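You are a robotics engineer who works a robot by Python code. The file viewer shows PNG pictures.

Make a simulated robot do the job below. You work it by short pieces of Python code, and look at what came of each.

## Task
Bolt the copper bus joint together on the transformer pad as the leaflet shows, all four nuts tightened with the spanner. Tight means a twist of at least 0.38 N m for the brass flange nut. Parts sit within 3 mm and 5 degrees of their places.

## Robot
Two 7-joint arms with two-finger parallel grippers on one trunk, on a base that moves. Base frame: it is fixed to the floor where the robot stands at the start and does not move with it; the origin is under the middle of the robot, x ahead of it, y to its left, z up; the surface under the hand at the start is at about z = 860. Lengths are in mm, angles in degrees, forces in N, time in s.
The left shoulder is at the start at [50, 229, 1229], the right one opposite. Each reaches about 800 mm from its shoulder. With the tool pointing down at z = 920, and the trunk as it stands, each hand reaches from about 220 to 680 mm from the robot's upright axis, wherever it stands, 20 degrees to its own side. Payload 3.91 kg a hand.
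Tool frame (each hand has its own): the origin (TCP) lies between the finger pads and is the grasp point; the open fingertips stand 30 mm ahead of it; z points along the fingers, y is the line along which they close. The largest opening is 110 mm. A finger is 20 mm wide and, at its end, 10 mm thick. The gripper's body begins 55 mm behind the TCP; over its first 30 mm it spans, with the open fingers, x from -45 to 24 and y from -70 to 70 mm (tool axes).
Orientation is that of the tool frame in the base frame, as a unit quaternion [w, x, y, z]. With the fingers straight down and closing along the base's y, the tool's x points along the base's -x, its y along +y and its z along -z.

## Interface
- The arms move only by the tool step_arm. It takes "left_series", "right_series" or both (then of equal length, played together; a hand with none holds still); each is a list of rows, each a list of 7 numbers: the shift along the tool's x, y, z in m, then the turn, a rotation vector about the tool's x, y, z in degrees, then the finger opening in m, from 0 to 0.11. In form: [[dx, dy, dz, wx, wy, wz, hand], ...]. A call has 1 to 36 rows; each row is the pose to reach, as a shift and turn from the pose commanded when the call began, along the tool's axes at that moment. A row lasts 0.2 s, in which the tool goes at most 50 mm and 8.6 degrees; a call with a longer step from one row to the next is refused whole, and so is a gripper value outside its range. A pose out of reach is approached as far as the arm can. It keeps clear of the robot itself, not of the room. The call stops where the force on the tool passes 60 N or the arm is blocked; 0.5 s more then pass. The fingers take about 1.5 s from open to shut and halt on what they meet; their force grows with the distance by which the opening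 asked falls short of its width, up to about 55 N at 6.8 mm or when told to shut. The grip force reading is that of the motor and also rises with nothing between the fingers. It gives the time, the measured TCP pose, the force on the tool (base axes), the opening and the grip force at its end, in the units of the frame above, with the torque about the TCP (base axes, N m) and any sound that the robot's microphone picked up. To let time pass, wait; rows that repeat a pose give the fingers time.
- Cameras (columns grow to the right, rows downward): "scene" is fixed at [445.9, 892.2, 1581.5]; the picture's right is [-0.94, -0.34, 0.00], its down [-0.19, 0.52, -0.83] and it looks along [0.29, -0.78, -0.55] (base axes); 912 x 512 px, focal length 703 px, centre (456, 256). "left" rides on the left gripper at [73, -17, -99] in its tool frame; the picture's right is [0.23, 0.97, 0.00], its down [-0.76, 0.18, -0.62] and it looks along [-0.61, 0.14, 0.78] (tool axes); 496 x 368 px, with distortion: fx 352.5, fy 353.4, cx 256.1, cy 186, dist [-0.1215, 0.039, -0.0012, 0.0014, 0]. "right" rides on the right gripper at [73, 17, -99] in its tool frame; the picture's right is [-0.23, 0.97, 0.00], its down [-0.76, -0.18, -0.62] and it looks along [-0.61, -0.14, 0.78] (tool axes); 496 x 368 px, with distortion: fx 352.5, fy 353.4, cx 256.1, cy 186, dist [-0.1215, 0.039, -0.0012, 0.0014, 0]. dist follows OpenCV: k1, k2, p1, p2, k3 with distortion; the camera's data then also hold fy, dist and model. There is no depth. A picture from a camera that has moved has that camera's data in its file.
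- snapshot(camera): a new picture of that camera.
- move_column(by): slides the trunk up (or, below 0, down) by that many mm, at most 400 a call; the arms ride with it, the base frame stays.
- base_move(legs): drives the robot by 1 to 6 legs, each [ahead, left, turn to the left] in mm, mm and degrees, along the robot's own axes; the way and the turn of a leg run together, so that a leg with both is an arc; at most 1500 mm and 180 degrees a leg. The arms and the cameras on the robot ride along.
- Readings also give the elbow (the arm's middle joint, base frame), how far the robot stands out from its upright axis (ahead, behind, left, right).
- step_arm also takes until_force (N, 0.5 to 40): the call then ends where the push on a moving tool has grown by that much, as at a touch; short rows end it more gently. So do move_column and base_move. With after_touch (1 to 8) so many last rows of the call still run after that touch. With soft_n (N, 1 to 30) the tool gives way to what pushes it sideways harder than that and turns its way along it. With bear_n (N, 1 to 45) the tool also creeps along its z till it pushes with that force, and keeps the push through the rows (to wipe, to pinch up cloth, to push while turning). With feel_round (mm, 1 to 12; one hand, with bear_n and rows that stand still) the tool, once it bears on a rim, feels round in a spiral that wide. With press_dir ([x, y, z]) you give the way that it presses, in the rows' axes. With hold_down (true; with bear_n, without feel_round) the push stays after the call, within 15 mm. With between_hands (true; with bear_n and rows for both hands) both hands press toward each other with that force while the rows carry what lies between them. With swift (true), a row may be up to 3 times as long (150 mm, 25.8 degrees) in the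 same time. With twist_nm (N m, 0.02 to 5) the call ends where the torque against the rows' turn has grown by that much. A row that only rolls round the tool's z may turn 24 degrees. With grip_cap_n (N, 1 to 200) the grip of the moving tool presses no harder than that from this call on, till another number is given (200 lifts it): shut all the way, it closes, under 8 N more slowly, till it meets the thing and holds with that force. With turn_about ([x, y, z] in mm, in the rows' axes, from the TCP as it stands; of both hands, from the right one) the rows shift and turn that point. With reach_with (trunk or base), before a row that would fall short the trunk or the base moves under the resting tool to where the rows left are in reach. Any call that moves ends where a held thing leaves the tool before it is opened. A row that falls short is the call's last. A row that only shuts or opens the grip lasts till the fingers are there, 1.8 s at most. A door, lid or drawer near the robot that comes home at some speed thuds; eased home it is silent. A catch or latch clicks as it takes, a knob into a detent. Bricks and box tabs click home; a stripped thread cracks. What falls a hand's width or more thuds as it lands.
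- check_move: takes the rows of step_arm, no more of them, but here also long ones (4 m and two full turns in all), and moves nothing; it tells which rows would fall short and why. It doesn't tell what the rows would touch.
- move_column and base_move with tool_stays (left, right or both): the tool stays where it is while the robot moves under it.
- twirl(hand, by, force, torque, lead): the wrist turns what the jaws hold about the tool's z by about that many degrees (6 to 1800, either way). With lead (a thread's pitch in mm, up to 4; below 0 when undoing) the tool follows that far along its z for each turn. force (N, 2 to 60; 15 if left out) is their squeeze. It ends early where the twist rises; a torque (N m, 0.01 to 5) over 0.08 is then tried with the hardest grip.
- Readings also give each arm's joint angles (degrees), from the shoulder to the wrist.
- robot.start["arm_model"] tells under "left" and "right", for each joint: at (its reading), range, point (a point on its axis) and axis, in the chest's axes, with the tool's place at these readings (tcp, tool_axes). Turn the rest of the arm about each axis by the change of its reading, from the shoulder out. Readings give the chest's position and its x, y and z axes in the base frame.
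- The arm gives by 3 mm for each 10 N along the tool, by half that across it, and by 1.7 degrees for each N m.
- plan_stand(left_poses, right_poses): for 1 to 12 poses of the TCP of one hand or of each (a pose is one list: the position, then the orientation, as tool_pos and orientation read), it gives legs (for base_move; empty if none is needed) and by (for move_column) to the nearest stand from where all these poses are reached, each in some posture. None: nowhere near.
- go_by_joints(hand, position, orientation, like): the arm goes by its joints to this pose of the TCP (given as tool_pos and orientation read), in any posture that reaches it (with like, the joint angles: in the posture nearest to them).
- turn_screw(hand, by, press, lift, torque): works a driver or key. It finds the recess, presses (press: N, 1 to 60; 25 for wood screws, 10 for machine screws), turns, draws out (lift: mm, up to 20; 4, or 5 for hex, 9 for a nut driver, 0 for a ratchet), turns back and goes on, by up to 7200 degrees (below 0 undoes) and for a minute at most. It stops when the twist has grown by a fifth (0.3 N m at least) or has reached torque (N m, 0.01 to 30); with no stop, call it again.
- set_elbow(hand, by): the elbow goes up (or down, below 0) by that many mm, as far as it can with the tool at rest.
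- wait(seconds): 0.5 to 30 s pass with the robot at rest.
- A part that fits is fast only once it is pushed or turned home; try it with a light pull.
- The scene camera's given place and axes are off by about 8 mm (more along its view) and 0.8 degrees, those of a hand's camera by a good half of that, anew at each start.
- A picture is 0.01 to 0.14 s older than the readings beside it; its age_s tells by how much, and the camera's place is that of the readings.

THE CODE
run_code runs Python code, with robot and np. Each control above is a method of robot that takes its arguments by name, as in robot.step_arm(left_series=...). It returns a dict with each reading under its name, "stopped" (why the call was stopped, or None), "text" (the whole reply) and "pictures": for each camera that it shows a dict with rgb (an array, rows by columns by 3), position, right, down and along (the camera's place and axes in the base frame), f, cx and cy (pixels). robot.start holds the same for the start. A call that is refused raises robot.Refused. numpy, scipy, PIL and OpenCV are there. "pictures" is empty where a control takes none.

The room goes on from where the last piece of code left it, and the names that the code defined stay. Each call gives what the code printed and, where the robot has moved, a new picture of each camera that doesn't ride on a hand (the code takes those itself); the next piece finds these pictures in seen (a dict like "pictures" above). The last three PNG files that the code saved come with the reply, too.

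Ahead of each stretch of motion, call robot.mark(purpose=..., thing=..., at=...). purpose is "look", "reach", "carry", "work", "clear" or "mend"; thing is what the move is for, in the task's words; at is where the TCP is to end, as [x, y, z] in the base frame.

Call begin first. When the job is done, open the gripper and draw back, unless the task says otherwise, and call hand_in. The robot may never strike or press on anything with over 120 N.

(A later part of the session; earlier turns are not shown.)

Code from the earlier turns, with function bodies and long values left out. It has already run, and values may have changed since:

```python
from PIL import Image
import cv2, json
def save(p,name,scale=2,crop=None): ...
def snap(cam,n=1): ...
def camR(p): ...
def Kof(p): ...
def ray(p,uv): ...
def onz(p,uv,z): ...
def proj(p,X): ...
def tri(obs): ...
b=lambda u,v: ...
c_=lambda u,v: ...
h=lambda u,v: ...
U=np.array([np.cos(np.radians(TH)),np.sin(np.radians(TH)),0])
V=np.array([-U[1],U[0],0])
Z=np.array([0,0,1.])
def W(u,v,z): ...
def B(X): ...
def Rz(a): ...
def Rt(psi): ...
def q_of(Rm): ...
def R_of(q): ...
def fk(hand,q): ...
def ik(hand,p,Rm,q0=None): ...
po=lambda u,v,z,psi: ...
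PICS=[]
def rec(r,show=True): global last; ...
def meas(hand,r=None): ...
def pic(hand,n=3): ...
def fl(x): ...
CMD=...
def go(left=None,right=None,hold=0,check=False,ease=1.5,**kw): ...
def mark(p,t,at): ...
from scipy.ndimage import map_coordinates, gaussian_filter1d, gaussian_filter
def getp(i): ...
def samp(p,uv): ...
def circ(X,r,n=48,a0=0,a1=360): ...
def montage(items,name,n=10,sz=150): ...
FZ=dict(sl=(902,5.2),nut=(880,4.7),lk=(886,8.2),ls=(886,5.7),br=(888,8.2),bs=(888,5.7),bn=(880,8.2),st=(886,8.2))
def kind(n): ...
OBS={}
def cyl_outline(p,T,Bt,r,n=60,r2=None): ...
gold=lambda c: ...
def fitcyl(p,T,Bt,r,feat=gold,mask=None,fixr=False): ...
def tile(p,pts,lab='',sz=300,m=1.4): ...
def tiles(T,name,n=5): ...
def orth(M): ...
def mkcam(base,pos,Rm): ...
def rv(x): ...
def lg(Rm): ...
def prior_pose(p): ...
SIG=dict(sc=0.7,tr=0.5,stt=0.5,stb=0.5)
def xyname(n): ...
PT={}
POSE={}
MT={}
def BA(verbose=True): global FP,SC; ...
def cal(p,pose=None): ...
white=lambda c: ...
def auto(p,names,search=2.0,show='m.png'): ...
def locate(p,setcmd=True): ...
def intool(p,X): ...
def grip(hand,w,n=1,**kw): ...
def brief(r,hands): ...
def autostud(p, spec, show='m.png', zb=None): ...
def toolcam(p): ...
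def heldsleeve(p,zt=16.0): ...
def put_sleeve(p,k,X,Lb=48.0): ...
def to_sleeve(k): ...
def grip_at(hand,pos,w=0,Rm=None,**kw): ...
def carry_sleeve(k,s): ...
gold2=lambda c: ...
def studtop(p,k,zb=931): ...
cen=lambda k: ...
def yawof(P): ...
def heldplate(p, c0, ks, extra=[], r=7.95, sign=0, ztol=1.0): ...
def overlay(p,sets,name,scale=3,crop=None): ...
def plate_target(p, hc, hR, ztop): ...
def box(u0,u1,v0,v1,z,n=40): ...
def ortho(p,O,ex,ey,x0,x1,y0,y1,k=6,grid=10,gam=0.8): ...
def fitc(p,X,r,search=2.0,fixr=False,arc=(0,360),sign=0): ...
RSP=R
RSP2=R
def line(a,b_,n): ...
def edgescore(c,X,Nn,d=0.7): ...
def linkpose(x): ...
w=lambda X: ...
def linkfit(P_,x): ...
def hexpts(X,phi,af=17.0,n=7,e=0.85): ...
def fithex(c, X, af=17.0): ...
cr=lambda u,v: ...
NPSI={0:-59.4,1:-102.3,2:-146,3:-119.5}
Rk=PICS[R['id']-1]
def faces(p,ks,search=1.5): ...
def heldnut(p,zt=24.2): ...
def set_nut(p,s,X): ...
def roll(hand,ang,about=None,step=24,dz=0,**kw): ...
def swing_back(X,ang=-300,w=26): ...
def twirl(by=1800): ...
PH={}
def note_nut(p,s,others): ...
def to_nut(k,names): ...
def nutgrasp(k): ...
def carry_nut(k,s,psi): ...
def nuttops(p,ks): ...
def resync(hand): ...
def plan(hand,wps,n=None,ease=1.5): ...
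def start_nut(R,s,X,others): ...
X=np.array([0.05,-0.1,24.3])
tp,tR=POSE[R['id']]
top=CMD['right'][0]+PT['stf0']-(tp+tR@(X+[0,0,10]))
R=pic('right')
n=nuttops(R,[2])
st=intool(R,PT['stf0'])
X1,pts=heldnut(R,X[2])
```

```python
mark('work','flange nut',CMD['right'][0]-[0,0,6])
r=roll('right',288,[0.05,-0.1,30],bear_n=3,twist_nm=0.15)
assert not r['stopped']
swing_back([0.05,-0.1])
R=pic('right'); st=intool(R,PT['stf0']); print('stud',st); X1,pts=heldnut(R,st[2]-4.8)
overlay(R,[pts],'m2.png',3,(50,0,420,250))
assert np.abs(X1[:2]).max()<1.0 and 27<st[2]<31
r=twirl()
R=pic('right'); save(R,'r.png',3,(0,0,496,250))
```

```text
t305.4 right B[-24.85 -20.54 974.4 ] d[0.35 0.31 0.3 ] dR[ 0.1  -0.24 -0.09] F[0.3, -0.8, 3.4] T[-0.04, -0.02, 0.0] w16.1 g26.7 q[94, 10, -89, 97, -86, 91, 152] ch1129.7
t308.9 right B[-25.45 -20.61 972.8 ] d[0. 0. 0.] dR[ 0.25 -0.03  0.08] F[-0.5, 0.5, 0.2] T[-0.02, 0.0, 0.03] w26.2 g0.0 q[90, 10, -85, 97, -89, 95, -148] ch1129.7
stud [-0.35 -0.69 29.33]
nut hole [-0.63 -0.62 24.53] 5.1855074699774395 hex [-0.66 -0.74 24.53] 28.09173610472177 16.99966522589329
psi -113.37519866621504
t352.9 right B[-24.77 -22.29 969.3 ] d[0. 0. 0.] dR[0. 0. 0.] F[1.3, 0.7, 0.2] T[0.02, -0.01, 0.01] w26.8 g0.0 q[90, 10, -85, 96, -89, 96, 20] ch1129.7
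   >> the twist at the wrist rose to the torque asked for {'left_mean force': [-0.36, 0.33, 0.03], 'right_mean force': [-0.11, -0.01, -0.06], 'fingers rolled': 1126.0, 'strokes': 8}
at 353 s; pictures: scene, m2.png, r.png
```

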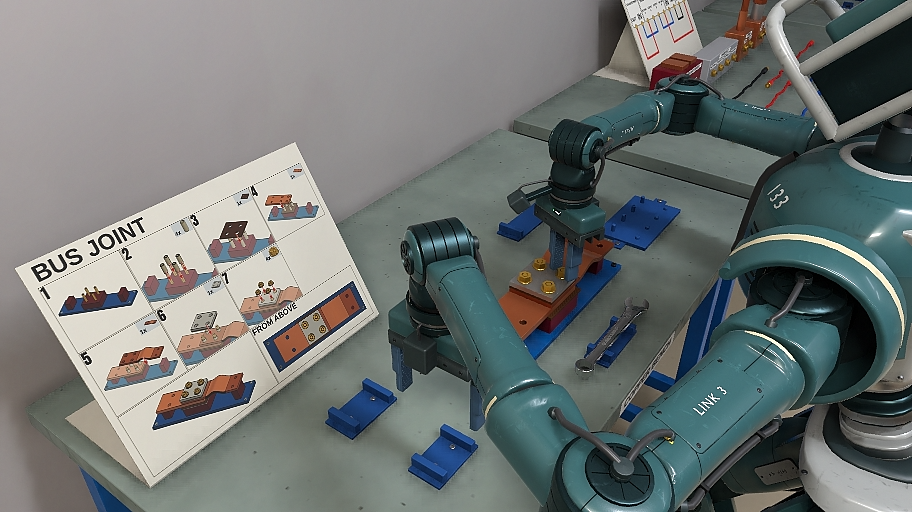

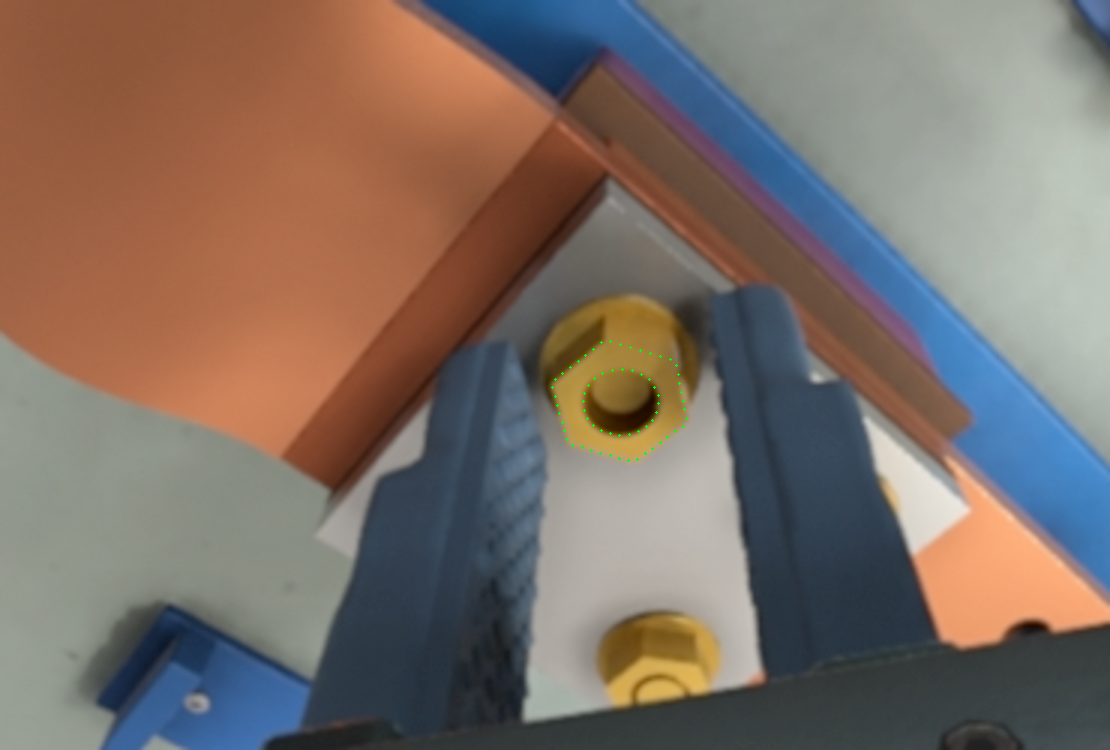

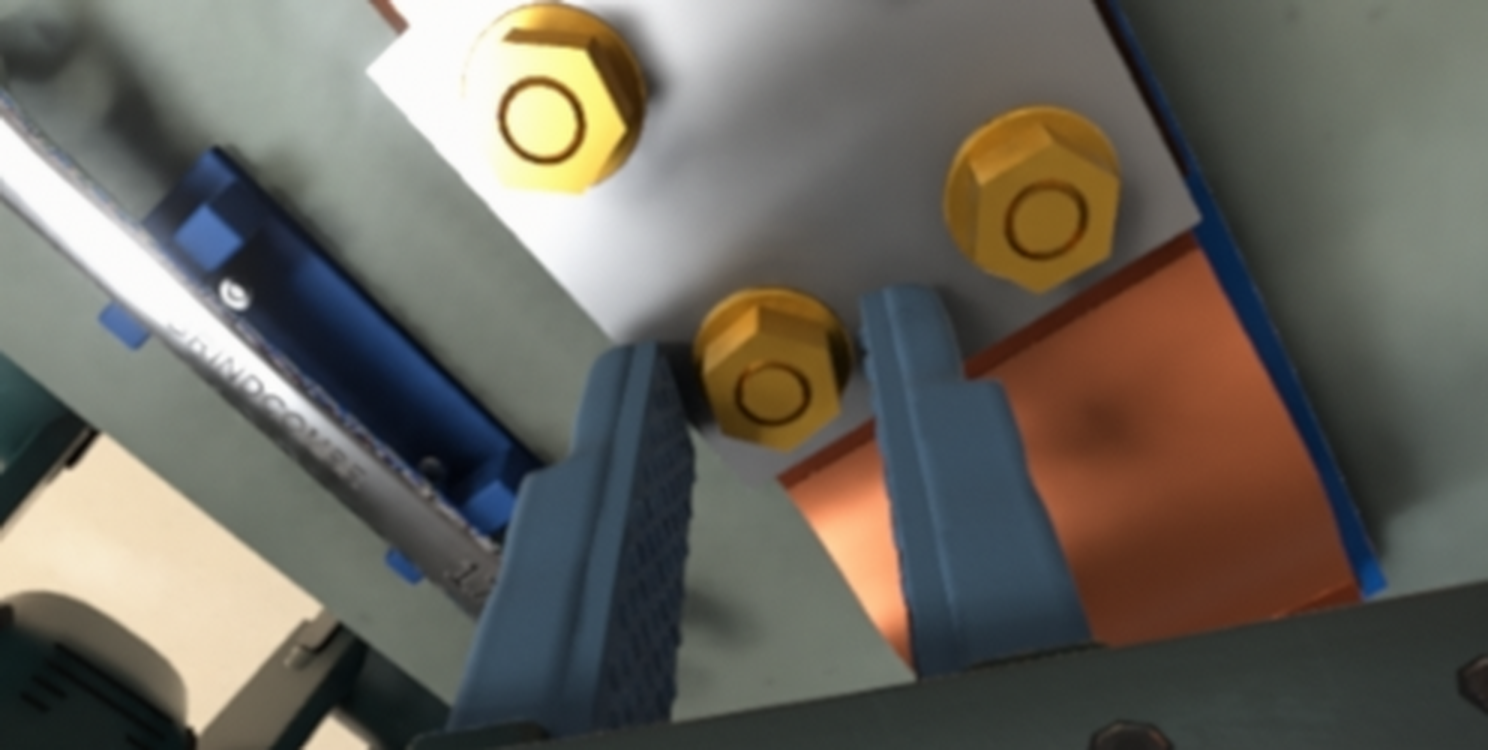

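```python
PH[0]=36.0; nuttops(R,[0,1]); locate(R); PH[0]=fithex(cal(R),PT['ntp0'])[1]; RN4=R
BA(False); locate(R); CMD['right'][1]=POSE[R['id']][1].copy()
print(PH,[B(PT[f'ntp{k}']) for k in range(4)],MT['right'][0],FP)
tc=toolcam(R); edge=lambda u:np.interp(u,[118,256,442],[257,236.5,203])
for z in (22,26,30,40,50):
    for y in (-10,0,10):
        xs=np.arange(-110,-30,.5); q=proj(tc,np.c_[xs,0*xs-y,0*xs-z]); print(z,y,xs[np.argmax(q[:,1]<edge(q[:,0]))],end=' | ')
    print()
p=CMD['right'][0].copy(); g=W(-129.3,-20,905)
mark('reach','spanner',g)
go(right=[(p+[0,0,24],None,30,20),(W(-110,-20,985),Rt(-93),32),(g+[0,0,48],Rt(-90.3),32,30),(g+[0,0,42],None,32,6)])
R=pic('right',5); RH=R; save(R,'r.png',4,(120,0,420,260))
```

```text
nut 0 phi 35.6 was 36.0 af 17.09
nut 1 phi 27.1 was 26.8 af 17.19
located [-24.66 -20.72 968.61] vs cmd [ 0.1   1.57 -0.69] [ 0.01 -0.07 -0.03] res [-0.1 -0.  -0.  -0.1 -0.1  1.  -0.2  0.1  0.   0. ]
located [-24.56 -20.84 968.52] vs cmd [ 0.21  1.45 -0.78] [ 0.01 -0.07 -0.03] res [-0.1 -0.2 -0.   0.1  0.   0.7 -0.4  0.  -0.  -0. ]
{1: 26.8, 2: 46.4, 3: np.float64(28.50382825500133), 0: np.float64(35.53807629433076)} [array([-24.61, -20.61, 943.52]), array([ 17.26, -20.99, 943.52]), array([-24.44,  25.26, 943.52]), array([ 17.54,  25.09, 943.52])] [  70.87   15.68 -102.12] [-0.42  0.49  0.22]
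22 -10 -57.0 | 22 0 -56.5 | 22 10 -56.5 | 
26 -10 -61.0 | 26 0 -60.5 | 26 10 -60.5 | 
30 -10 -65.0 | 30 0 -65.0 | 30 10 -64.5 | 
40 -10 -75.0 | 40 0 -75.0 | 40 10 -75.0 | 
50 -10 -85.5 | 50 0 -85.5 | 50 10 -85.0 | 
t354.8 right B[-130.63  -22.42  946.1 ] d[-1.33 -2.42 -0.9 ] dR[-0.09 -0.07 -0.16] F[0.1, 0.5, 0.0] T[-0.01, 0.02, 0.01] w32.6 g0.1 q[88, 9, -87, 116, -91, 94, 17] ch1129.7
at 355 s; pictures: scene, r.png
```

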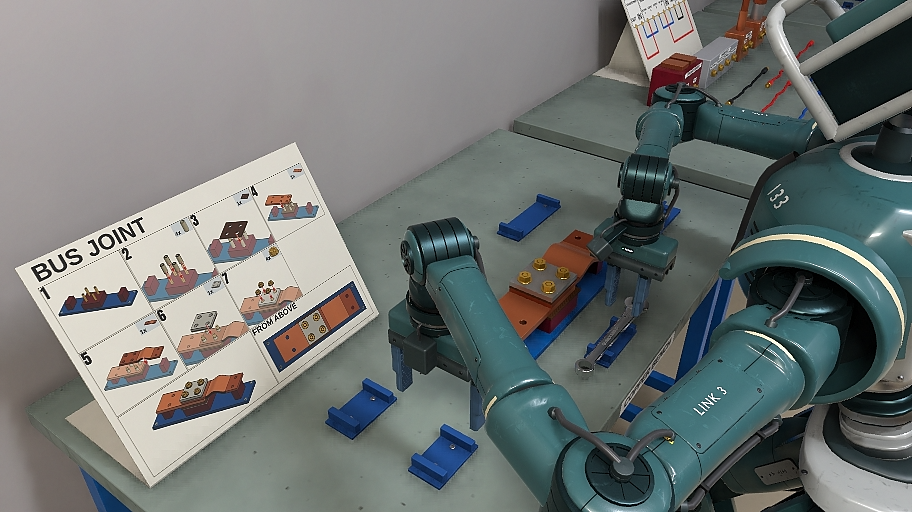

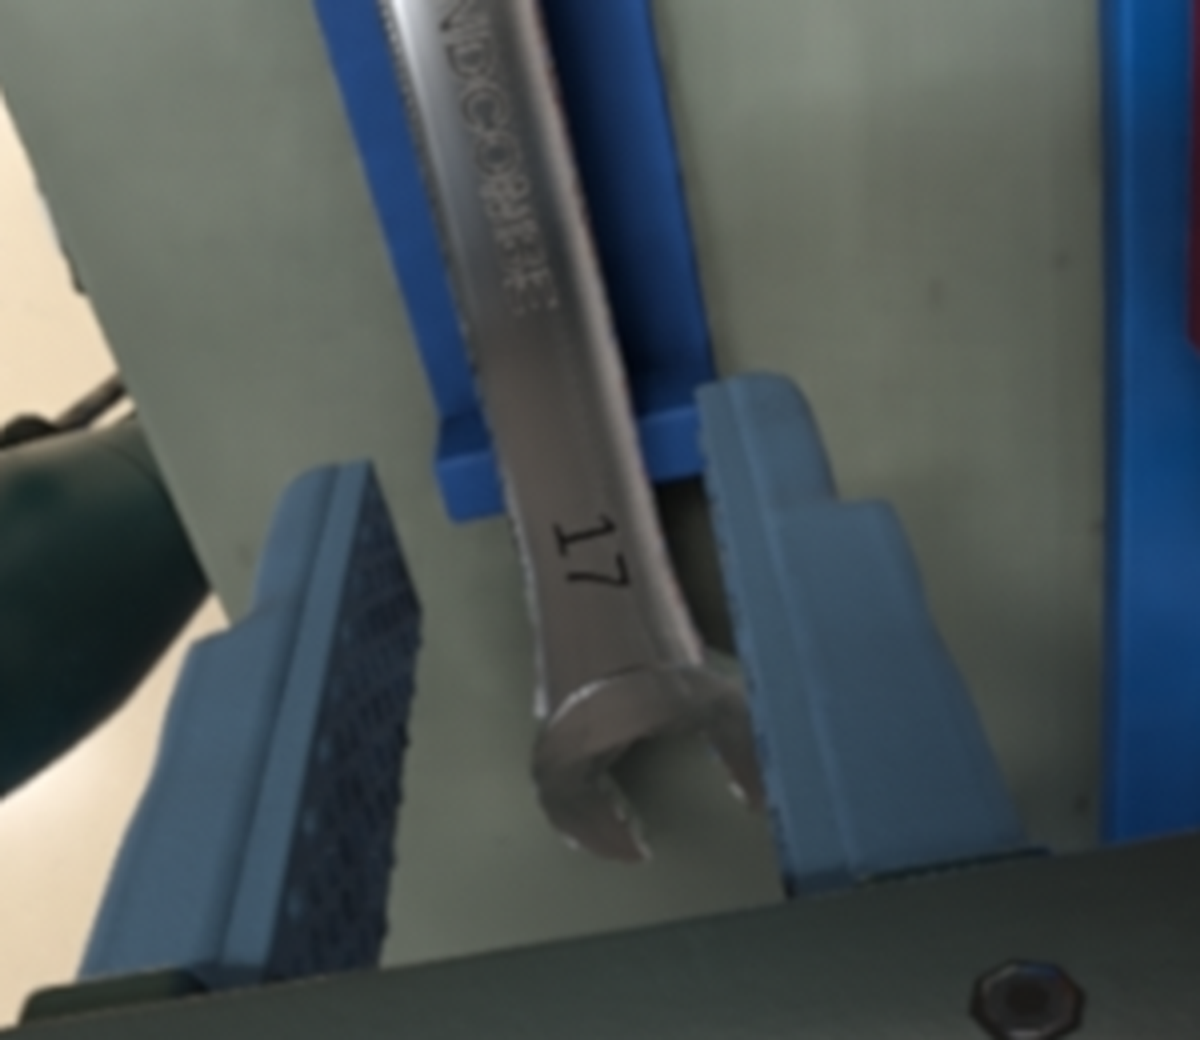

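```python
ids=[1,RSP['id'],RSP['id']+1,RSP2['id'],Rk['id'],RH['id']]; print(ids)
def enh(im): 
    f=im.astype(float); lo,hi=np.percentile(f,1),np.percentile(f,96); return np.clip((f-lo)/(hi-lo)*235,0,255).astype(np.uint8)
T=[enh(ortho(cal(PICS[i]),W(0,0,883.5),-V,U,60,112,-155,-103,10,grid=5,gam=1)) for i in ids]
tiles(T,'m.png',3)
T=[enh(ortho(cal(PICS[i]),W(0,0,z),-V,U,-20,110,-150,-108,11,grid=5,gam=1)) for i,z in ((RH['id'],880),(RSP2['id'],877),(RN4['id'],877))]
tiles(T,'m2.png',1)
```

```text
[1, 31, 32, 33, 35, 66]
at 355 s; pictures: m.png, m2.png
```

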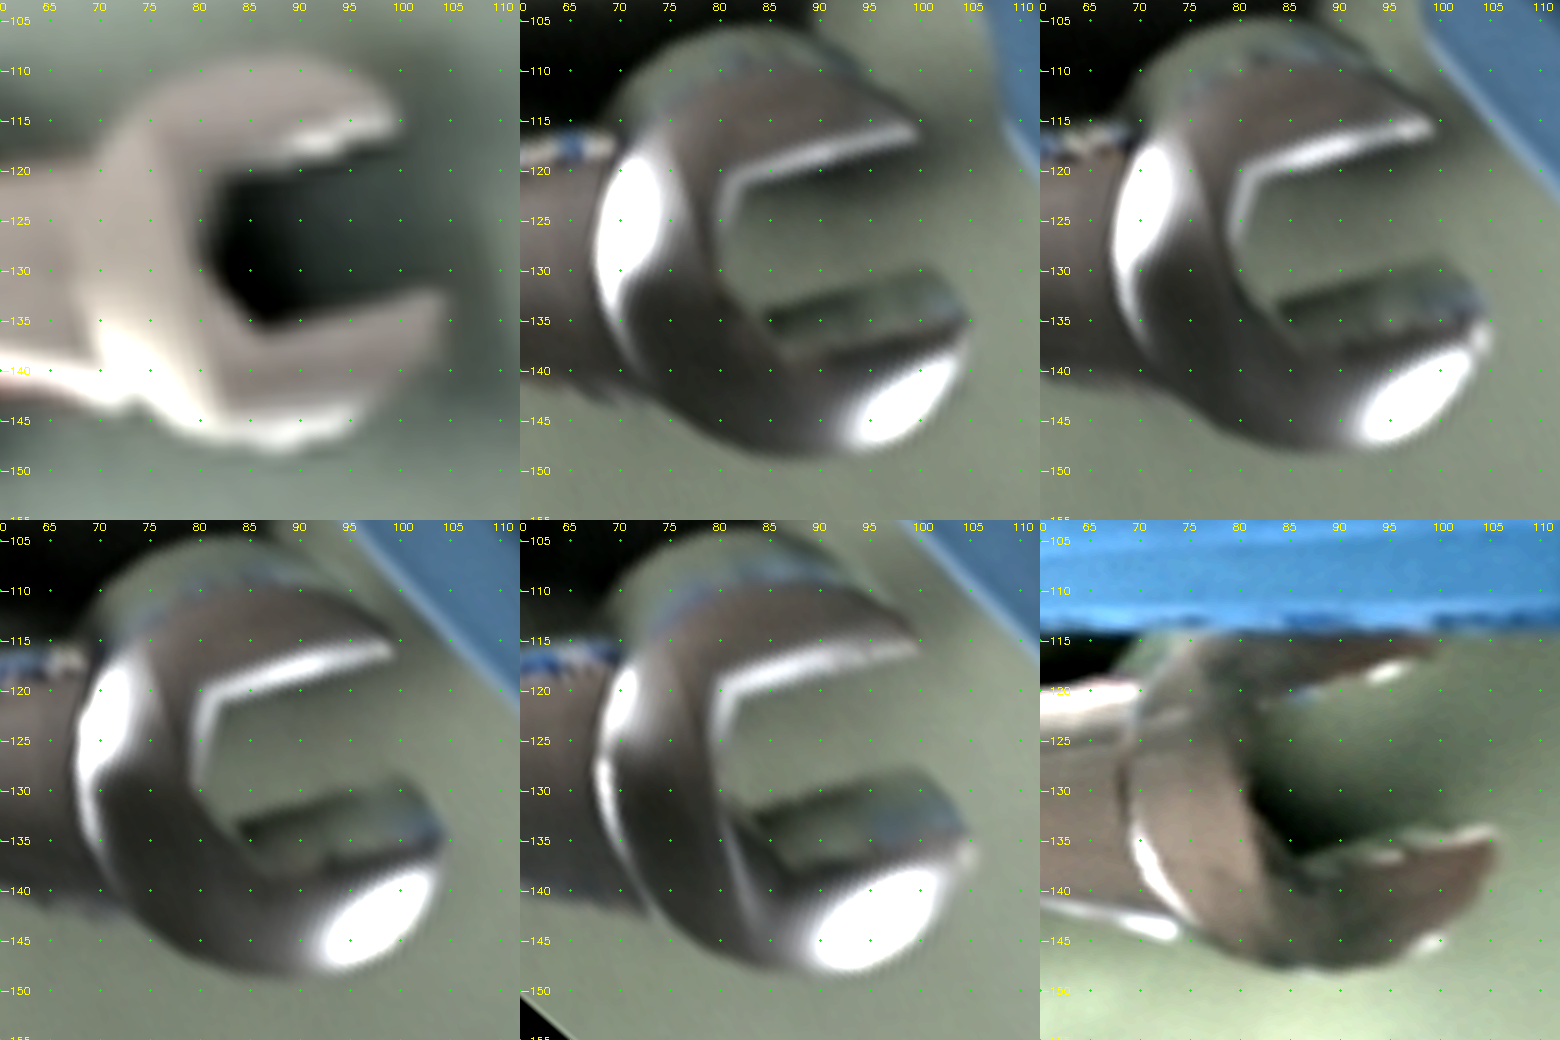

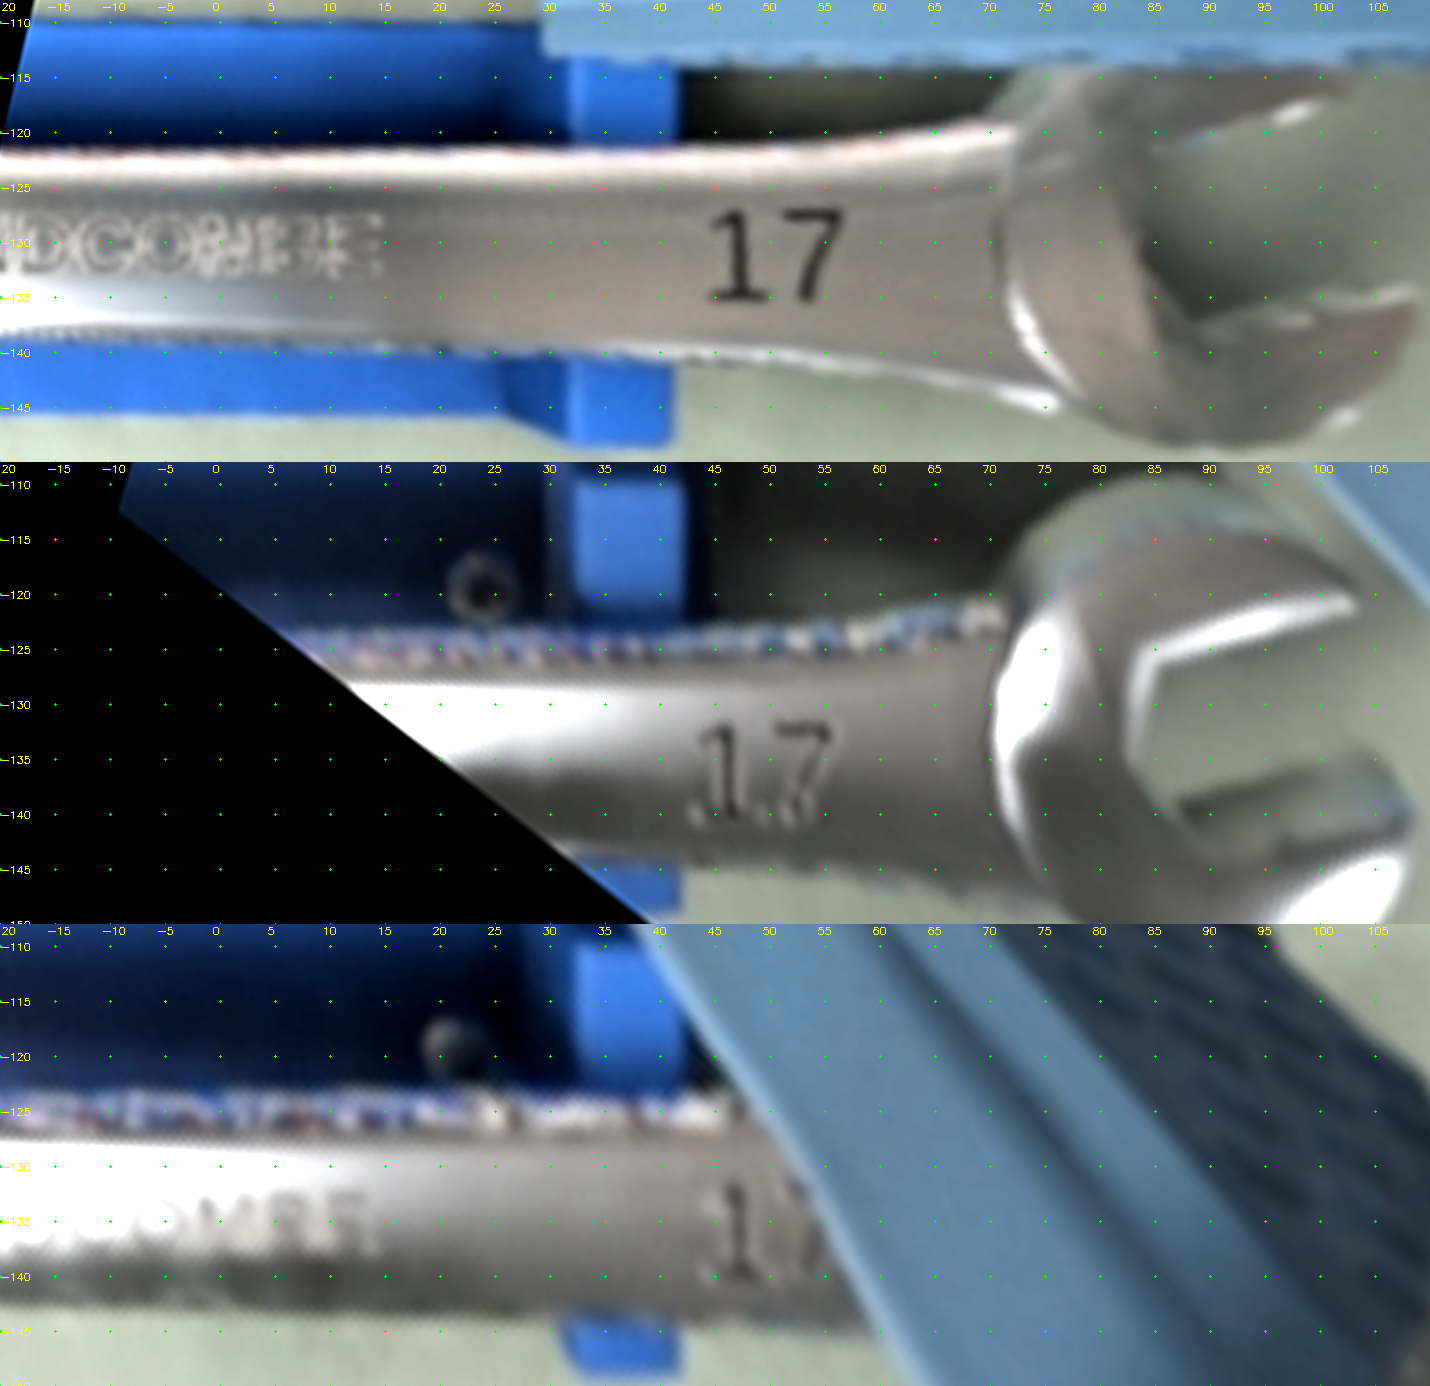

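```python
FZ.update(tx=(884,1),po=(879,1)); SIG.update(tx=0.5,po=0.6)
for P_,z,d in ((RH,880,dict(tx0=(56.3,-127.3),tx1=(47.8,-127.4),tx2=(47.5,-135.0),po0=(41.3,-148.5))),(RSP2,877,dict(tx0=(55.2,-132.1),tx1=(46.6,-132.2),tx2=(46.5,-140.2),po0=(42,-149))),(RN4,877,dict(tx1=(46.8,-131.8),tx2=(46.6,-140.0),po0=(42,-149)))):
    c=cal(P_)
    for n,(x,u) in d.items(): OBS[P_['id'],n]=proj(c,W(u,-x,z))
BA(False); locate(RH)
for n in('tx0','tx1','tx2','po0'): print(n,B(PT[n]))
c=cal(RH)
for v in (15,0,-10,-20,-30,-50):
    us=np.arange(-145,-115,.05); s=samp(c,proj(c,np.array([W(u,v,881.5) for u in us]))); f=s[:,0]-s[:,2]; g=np.gradient(gaussian_filter1d(f,4))
    a,b_=us[np.argmax(g*(us<-134))],us[np.argmin(g*(us>-126))]; print(v,round(a,2),round(b_,2),round((a+b_)/2,2),round(b_-a,2))
T=[enh(ortho(cal(PICS[i]),W(0,0,884.3),-V,U,60,112,-155,-103,10,grid=5,gam=1)) for i in (0,RSP2['id'],RH['id'])]
tiles(T,'m.png',3)
```

```text
located [-127.23  -21.45  946.33] vs cmd [ 2.07 -1.45 -0.67] [-0.13 -0.1  -0.11] res [ 0.3 -0.1  0.3 -0.4 -0.1 -0.   0.4  0.4  5.2 -0.6 -0.2 -0.1 -0.3  0.1]
tx0 [-123.45  -50.97  887.12]
tx1 [-123.53  -42.77  887.12]
tx2 [-130.92  -42.55  887.12]
po0 [-144.93  -40.12  880.97]
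15 -135.6 -118.15 -126.87 17.45
0 -136.05 -118.0 -127.02 18.05
-10 -136.3 -118.0 -127.15 18.3
-20 -136.65 -118.05 -127.35 18.6
-30 -136.75 -118.45 -127.6 18.3
-50 -135.9 -118.15 -127.02 17.75
at 355 s; pictures: m.png
```

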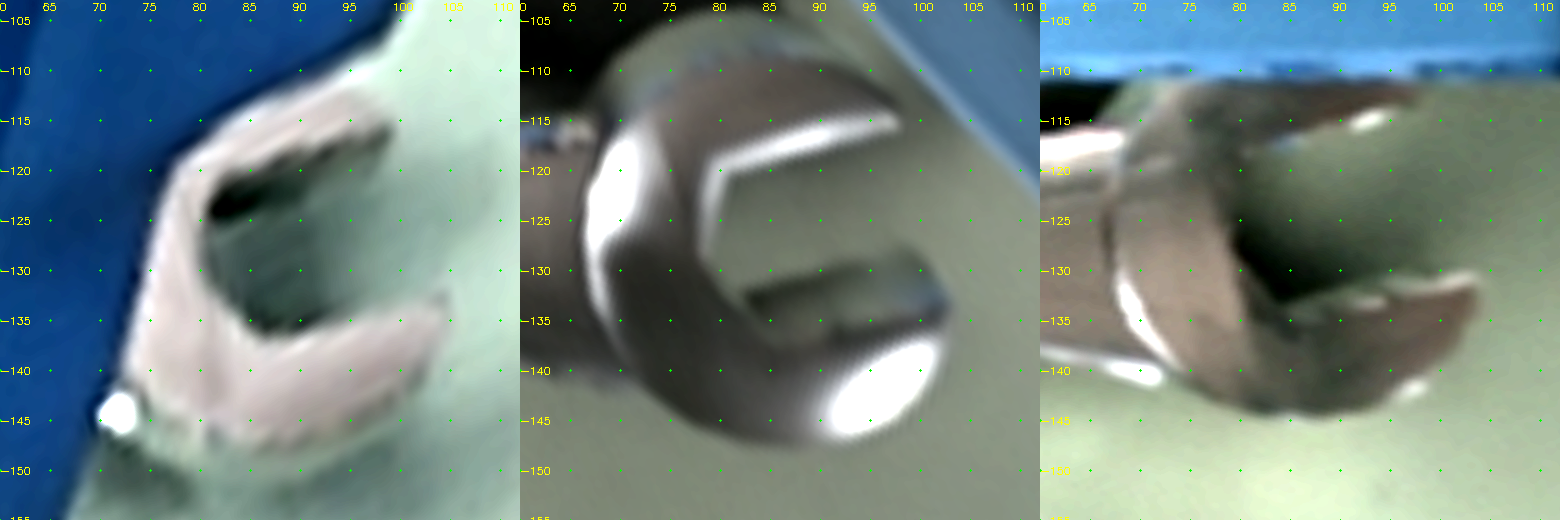

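```python
for key in [k for k in OBS if kind(k[1]) in('tx','po')]: OBS.pop(key)
POSE.pop(RH['id']); BA(False)
tp,tR=prior_pose(RH); print(B(tp)); tp=tp+0.9*U; POSE[RH['id']]=(tp,tR); CMD['right'][0]=tp.copy()
g=W(B(tp)[0]-0.1,-19.3,905.2)
mark('reach','spanner',g)
r=go(right=[(g+[0,0,8],None,32,18),(g,None,32,4)])
R=pic('right',5); RG0=R
assert abs(r['right_force'][2])<2.5
r=grip('right',0,grip_cap_n=200)
if r['right_finger_force']<40: r=grip('right',0)
R=pic('right',5); RG1=R; GRASP=[CMD['right'][0].copy(),CMD['right'][1].copy()]; print(B(prior_pose(RG0)[0]),B(prior_pose(RG1)[0]))
Image.fromarray(np.hstack([cv2.resize(P_['rgb'][:260,160:370],None,fx=3.7,fy=3.7,interpolation=cv2.INTER_CUBIC) for P_ in (RG0,RG1)])).save('r.png')
SG1=snap('scene',6); save(SG1,'s.png',9,(555,270,680,390))
```

```text
[-130.34  -21.95  946.44]
t356.2 right B[-129.17  -18.78  907.  ] d[0.37 0.52 1.8 ] dR[-0.09 -0.07 -0.16] F[-0.5, 0.0, -0.3] T[-0.01, -0.01, 0.07] w32.6 g0.2 q[84, 9, -92, 115, -96, 90, 17] ch1129.7
t357.0 right B[-129.17  -18.78  906.9 ] d[0.37 0.52 1.7 ] dR[-0.09 -0.07 -0.16] F[-0.1, -0.2, -0.1] T[0.0, 0.03, 0.02] w17.5 g55.0 q[84, 9, -92, 115, -96, 90, 17] ch1129.7
   >> None {'left_mean force': [0.32, 0.23, 0.22], 'right_mean force': [-0.16, -0.28, -0.41]}
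[-129.43  -17.4   906.54] [-129.42  -17.39  906.44]
at 357 s; pictures: scene, r.png, s.png
```

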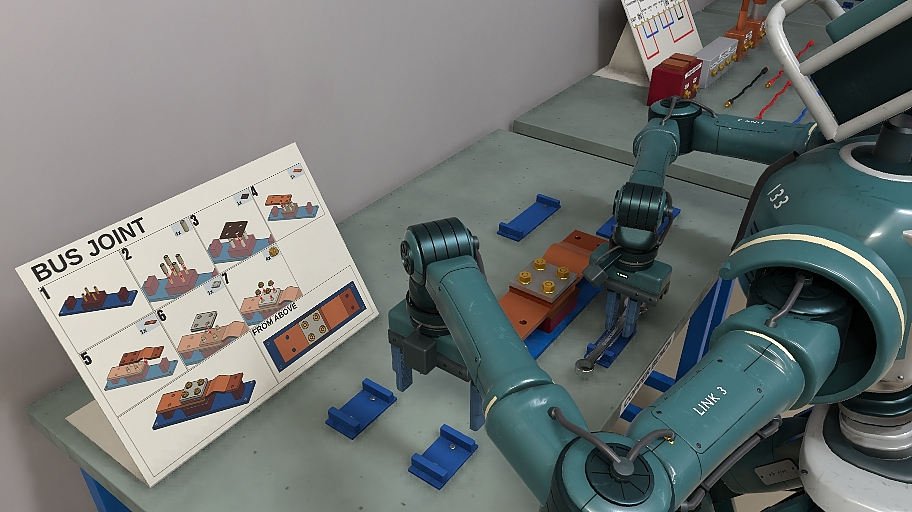

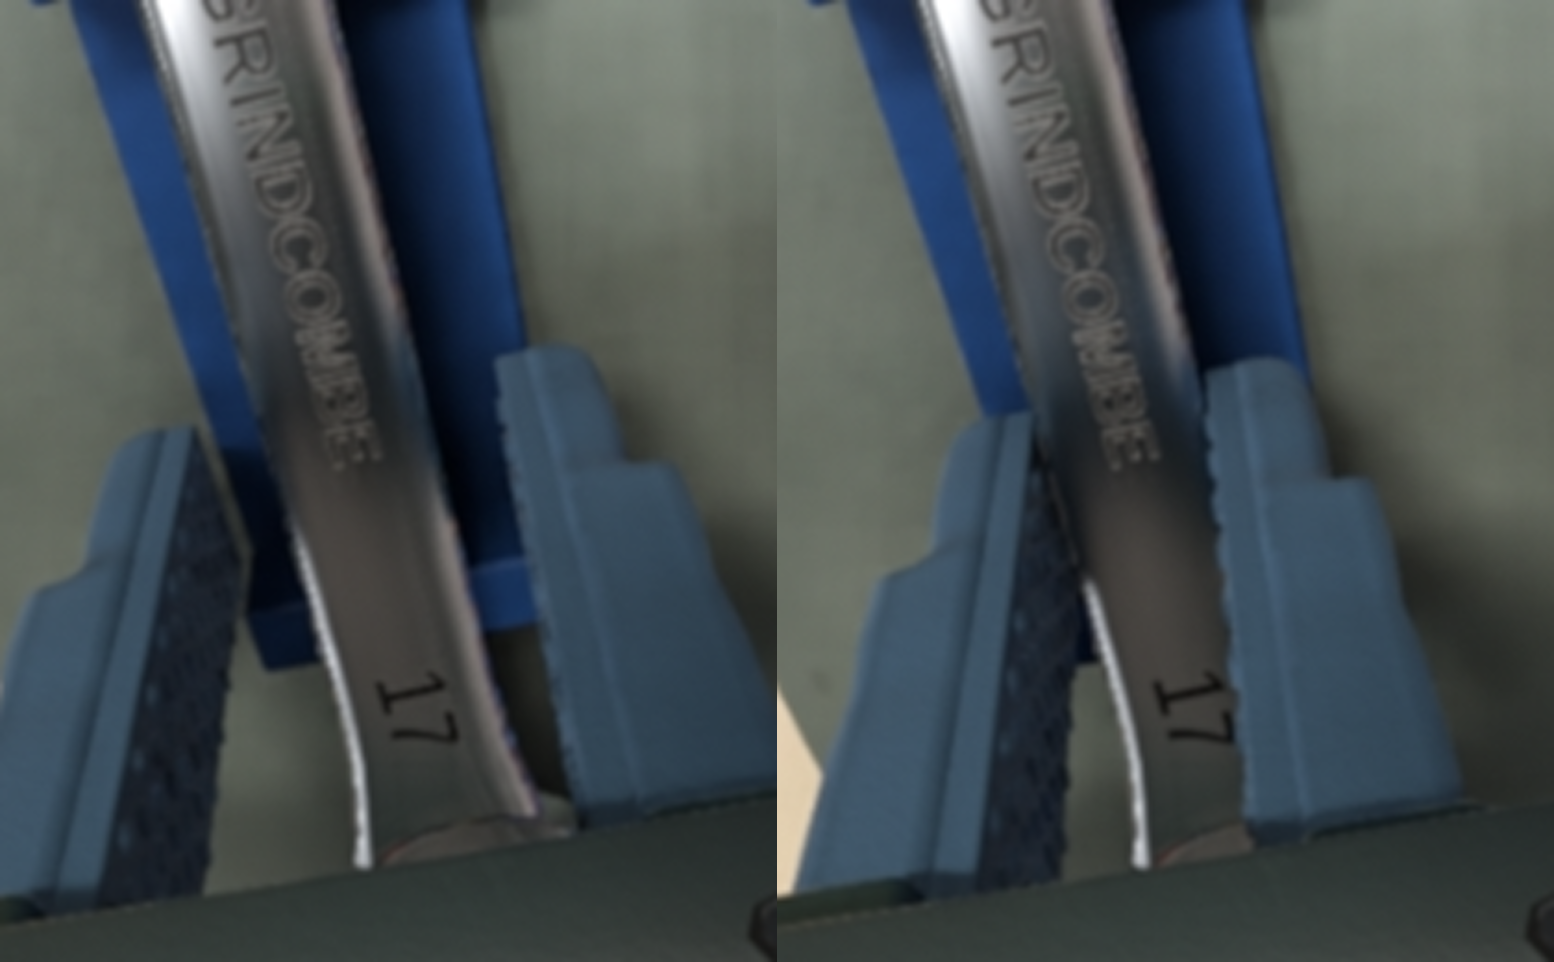

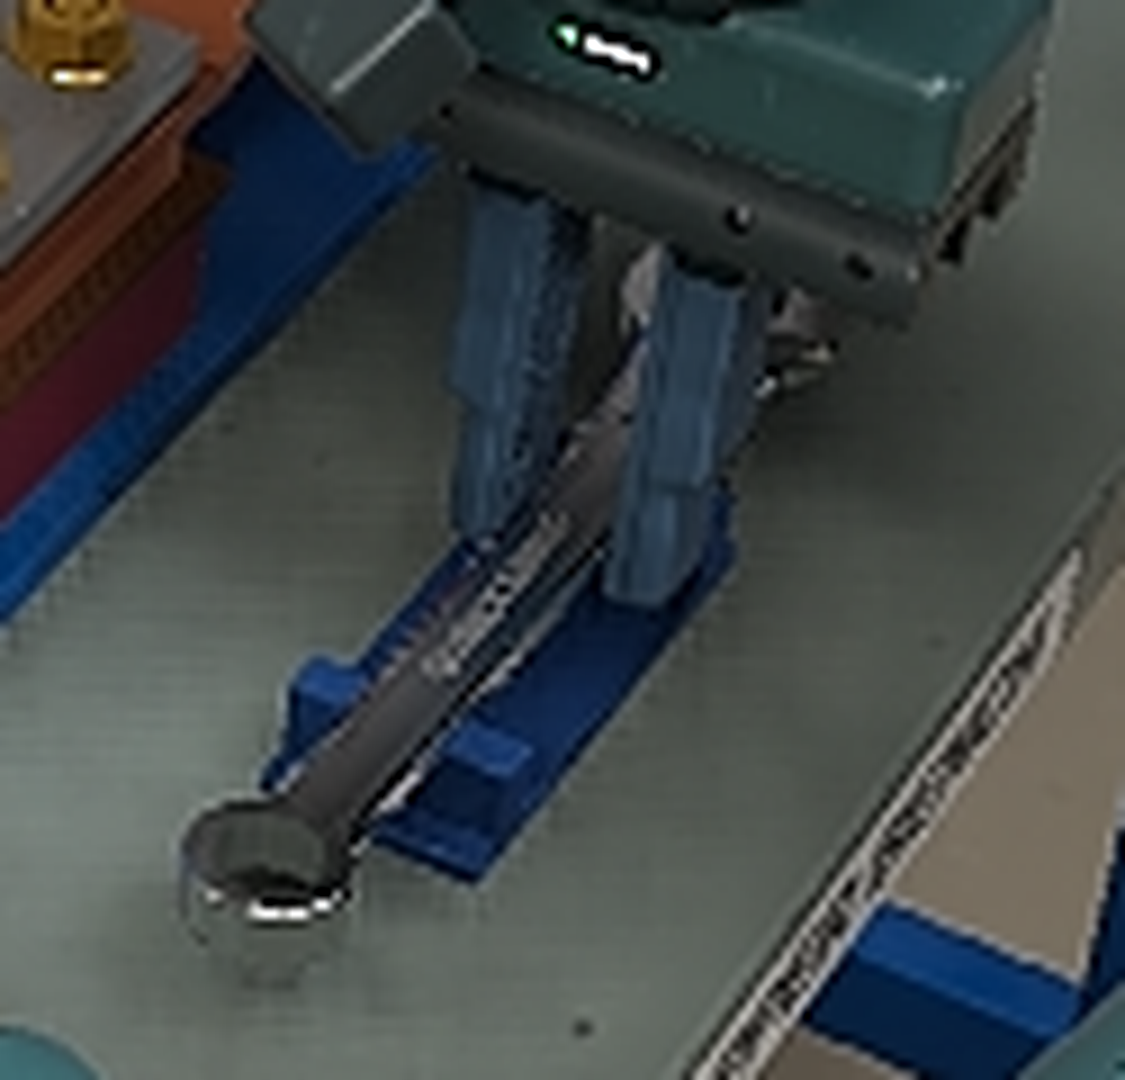

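```python
tpg,tRg=prior_pose(RG0); tpg=W(-129.45,-18.3,906.0); POSE[RG0['id']]=(tpg,tRg); POSE[RG1['id']]=(tpg,tRg)
for P_ in (RH,RG0):
    c=cal(P_); o=[]
    for v in (25,15,0,-10,-20,-36):
        us=np.arange(-145,-115,.05); s=samp(c,proj(c,np.array([W(u,v,881.5) for u in us]))); f=s[:,0]-s[:,2]; g=np.gradient(gaussian_filter1d(f,4))
        a,b_=us[np.argmax(g*(us<-134))],us[np.argmin(g*(us>-126))]; o.append((v,round((a+b_)/2,2),round(b_-a,2)))
    print(np.array(o).T)
def jawpts(J,d,wd=17.4):
    # outline of the slot; J centre, d opening direction (unit, horizontal)
    n=np.cross(Z,d); P=[J+14*d+n*wd/2,J-4.9*d+n*wd/2,J-9.9*d,J-4.9*d-n*wd/2,J+14*d-n*wd/2]
    return np.concatenate([np.linspace(a,b_,9) for a,b_ in zip(P,P[1:])])
dirv=lambda a:np.cos(np.radians(a))*U+np.sin(np.radians(a))*V
JW=W(-127.7,-89.0,884.3); JP=jawpts(JW,dirv(-75.5))
T=[]
for P_ in (RH,RG0,PICS[0]):
    im=enh(ortho(cal(P_),W(0,0,884.3),-V,U,-20,110,-150,-108,12,grid=5,gam=1))
    for q in B(JP): cv2.circle(im,(int(round((-q[1]+20)*12)),int(round((-108-q[0])*12))),2,(255,0,255),-1)
    T.append(im)
tiles(T,'m.png',1)
```

```text
[[  25.     15.      0.    -10.    -20.    -36.  ]
 [-128.42 -129.07 -129.27 -129.57 -130.02 -130.02]
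 [  18.35   17.65   18.15   18.45   17.75   18.85]]
[[  25.     15.      0.    -10.    -20.    -36.  ]
 [-129.2  -129.05 -127.32 -130.92 -129.07 -130.12]
 [  16.7    17.6    21.95   15.45   15.95   19.55]]
at 357 s; pictures: m.png
```

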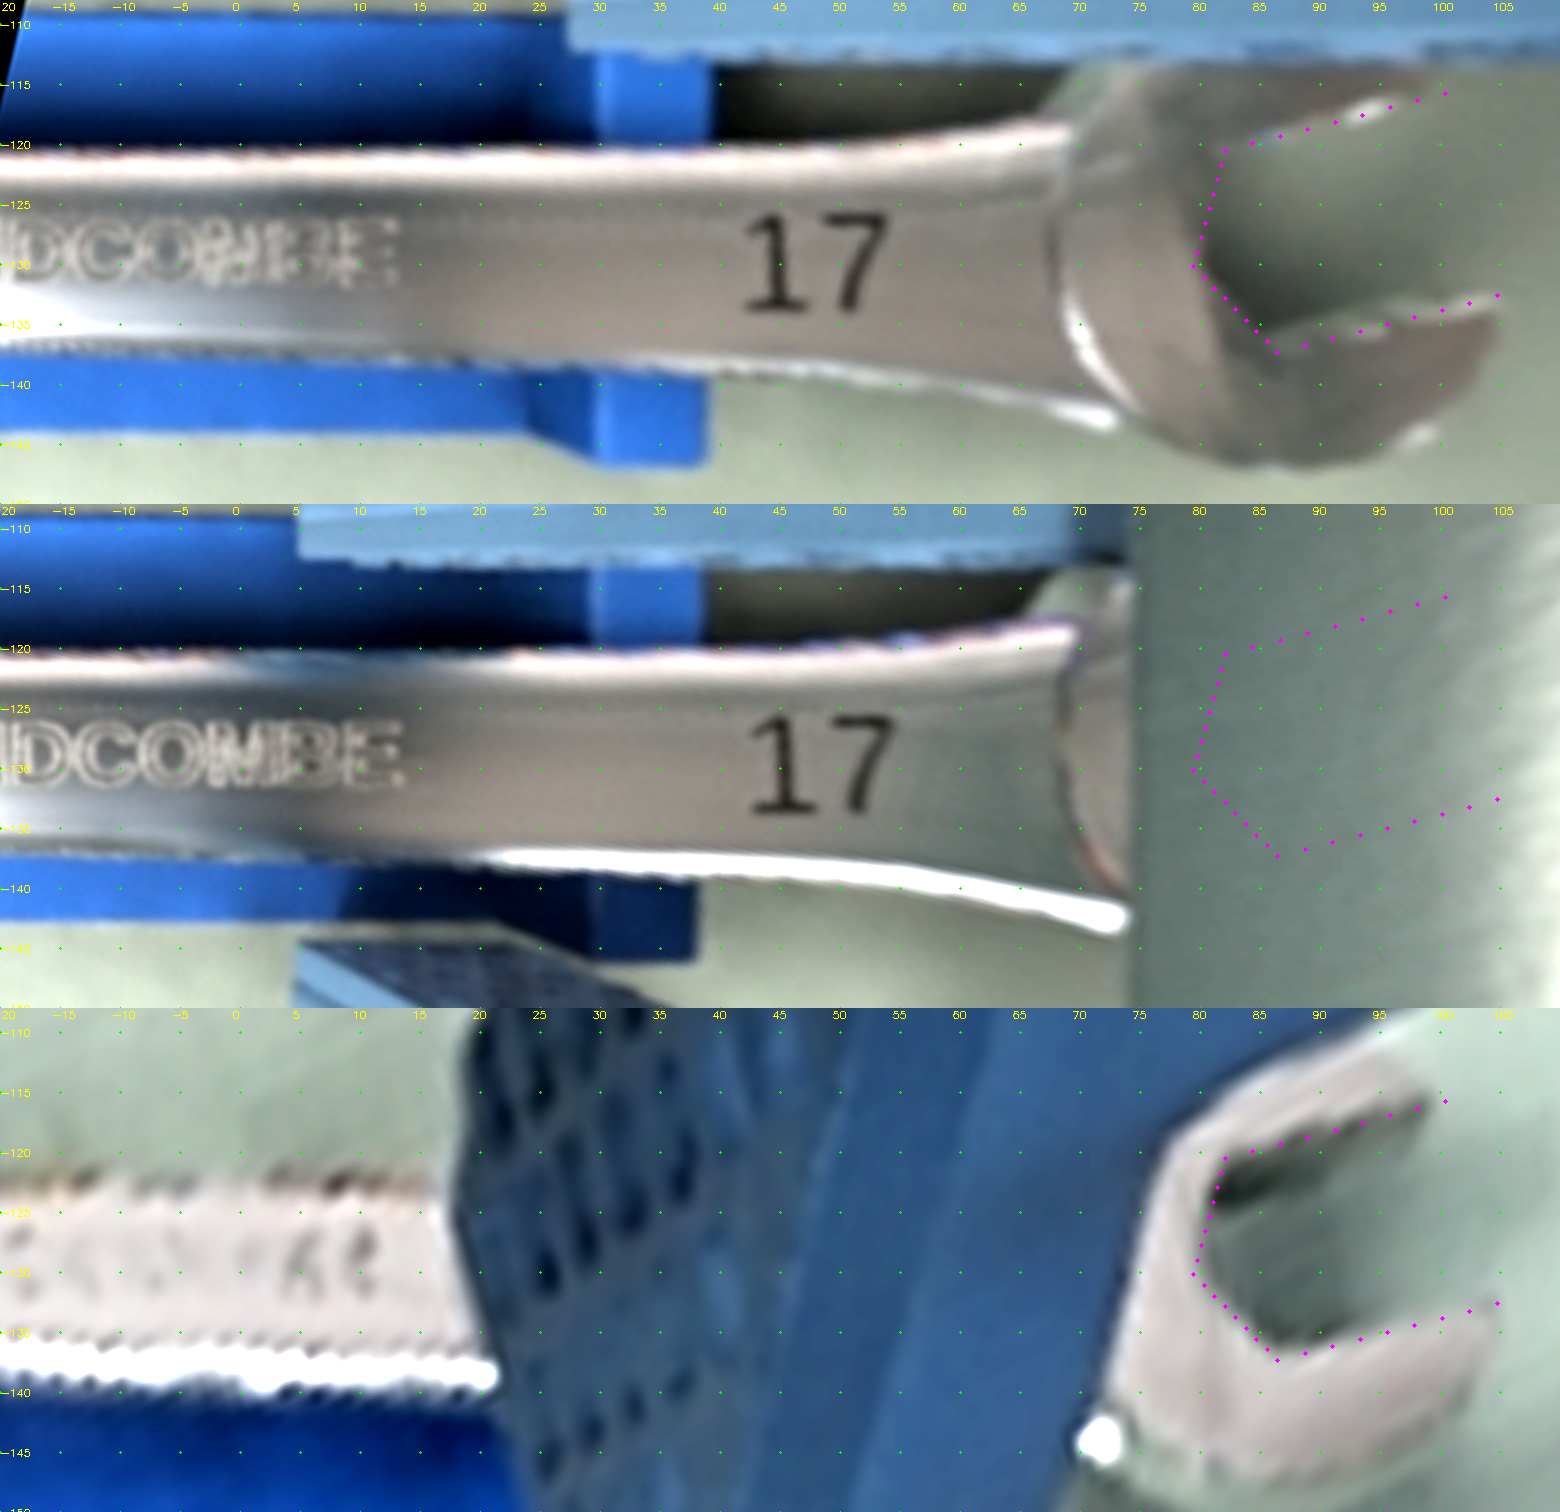

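```python
JT=(W(-127.55,-89.5,881.4)-tpg)@tRg; DT=dirv(-75.5)@tRg; print(JT,DT,np.degrees(np.arctan2(DT[1],-DT[0])))
DA=np.degrees(np.arctan2(DT[1],-DT[0]))    # opening direction = psi + DA
ZJ=940.0
def span_pose(s,psi,back=0,up=0):
    Rm=Rt(psi); N=PT[f'ntp{s}'].copy(); N[2]=ZJ+up
    return N-back*dirv(psi+DA)-Rm@JT,Rm
def psi_for(s,near): 
    a=PH[s]+90-DA; return a+60*np.round((near-a)/60)
PH[2]=46.6; psi=psi_for(2,1); print(psi)
tg,Rm=span_pose(2,psi,24); p=CMD['right'][0]=tpg.copy(); print(B(tg))
a=dict(right=[(p+[0,0,30],None,0,18),(W(-138,-8,972),Rt(-62),0),(tg+[0,0,6]-8*dirv(psi+DA),Rm,0),(tg,Rm,0,4)])
go(check=True,**a)
mark('carry','spanner',tg); go(**a)
R=pic('right',5); save(R,'r.png',3,(0,0,496,280)); S=snap('scene',6); save(S,'s.png',8,(490,230,690,380))
```

```text
[-71.15   2.43  24.71] [-0.97  0.26  0.  ] 14.957406974104158
1.6425930258958346
[-118.49   13.93  964.71]
17 every row is in reach
t360.8 right B[-119.07   14.22  966.1 ] d[-0.58  0.28  1.39] dR[-0.2   0.26 -0.32] F[-0.4, 0.2, -1.3] T[-0.02, -0.02, -0.03] w17.7 g55.2 q[89, 3, -84, 108, -89, 96, -77] ch1129.7
at 361 s; pictures: scene, r.png, s.png
```

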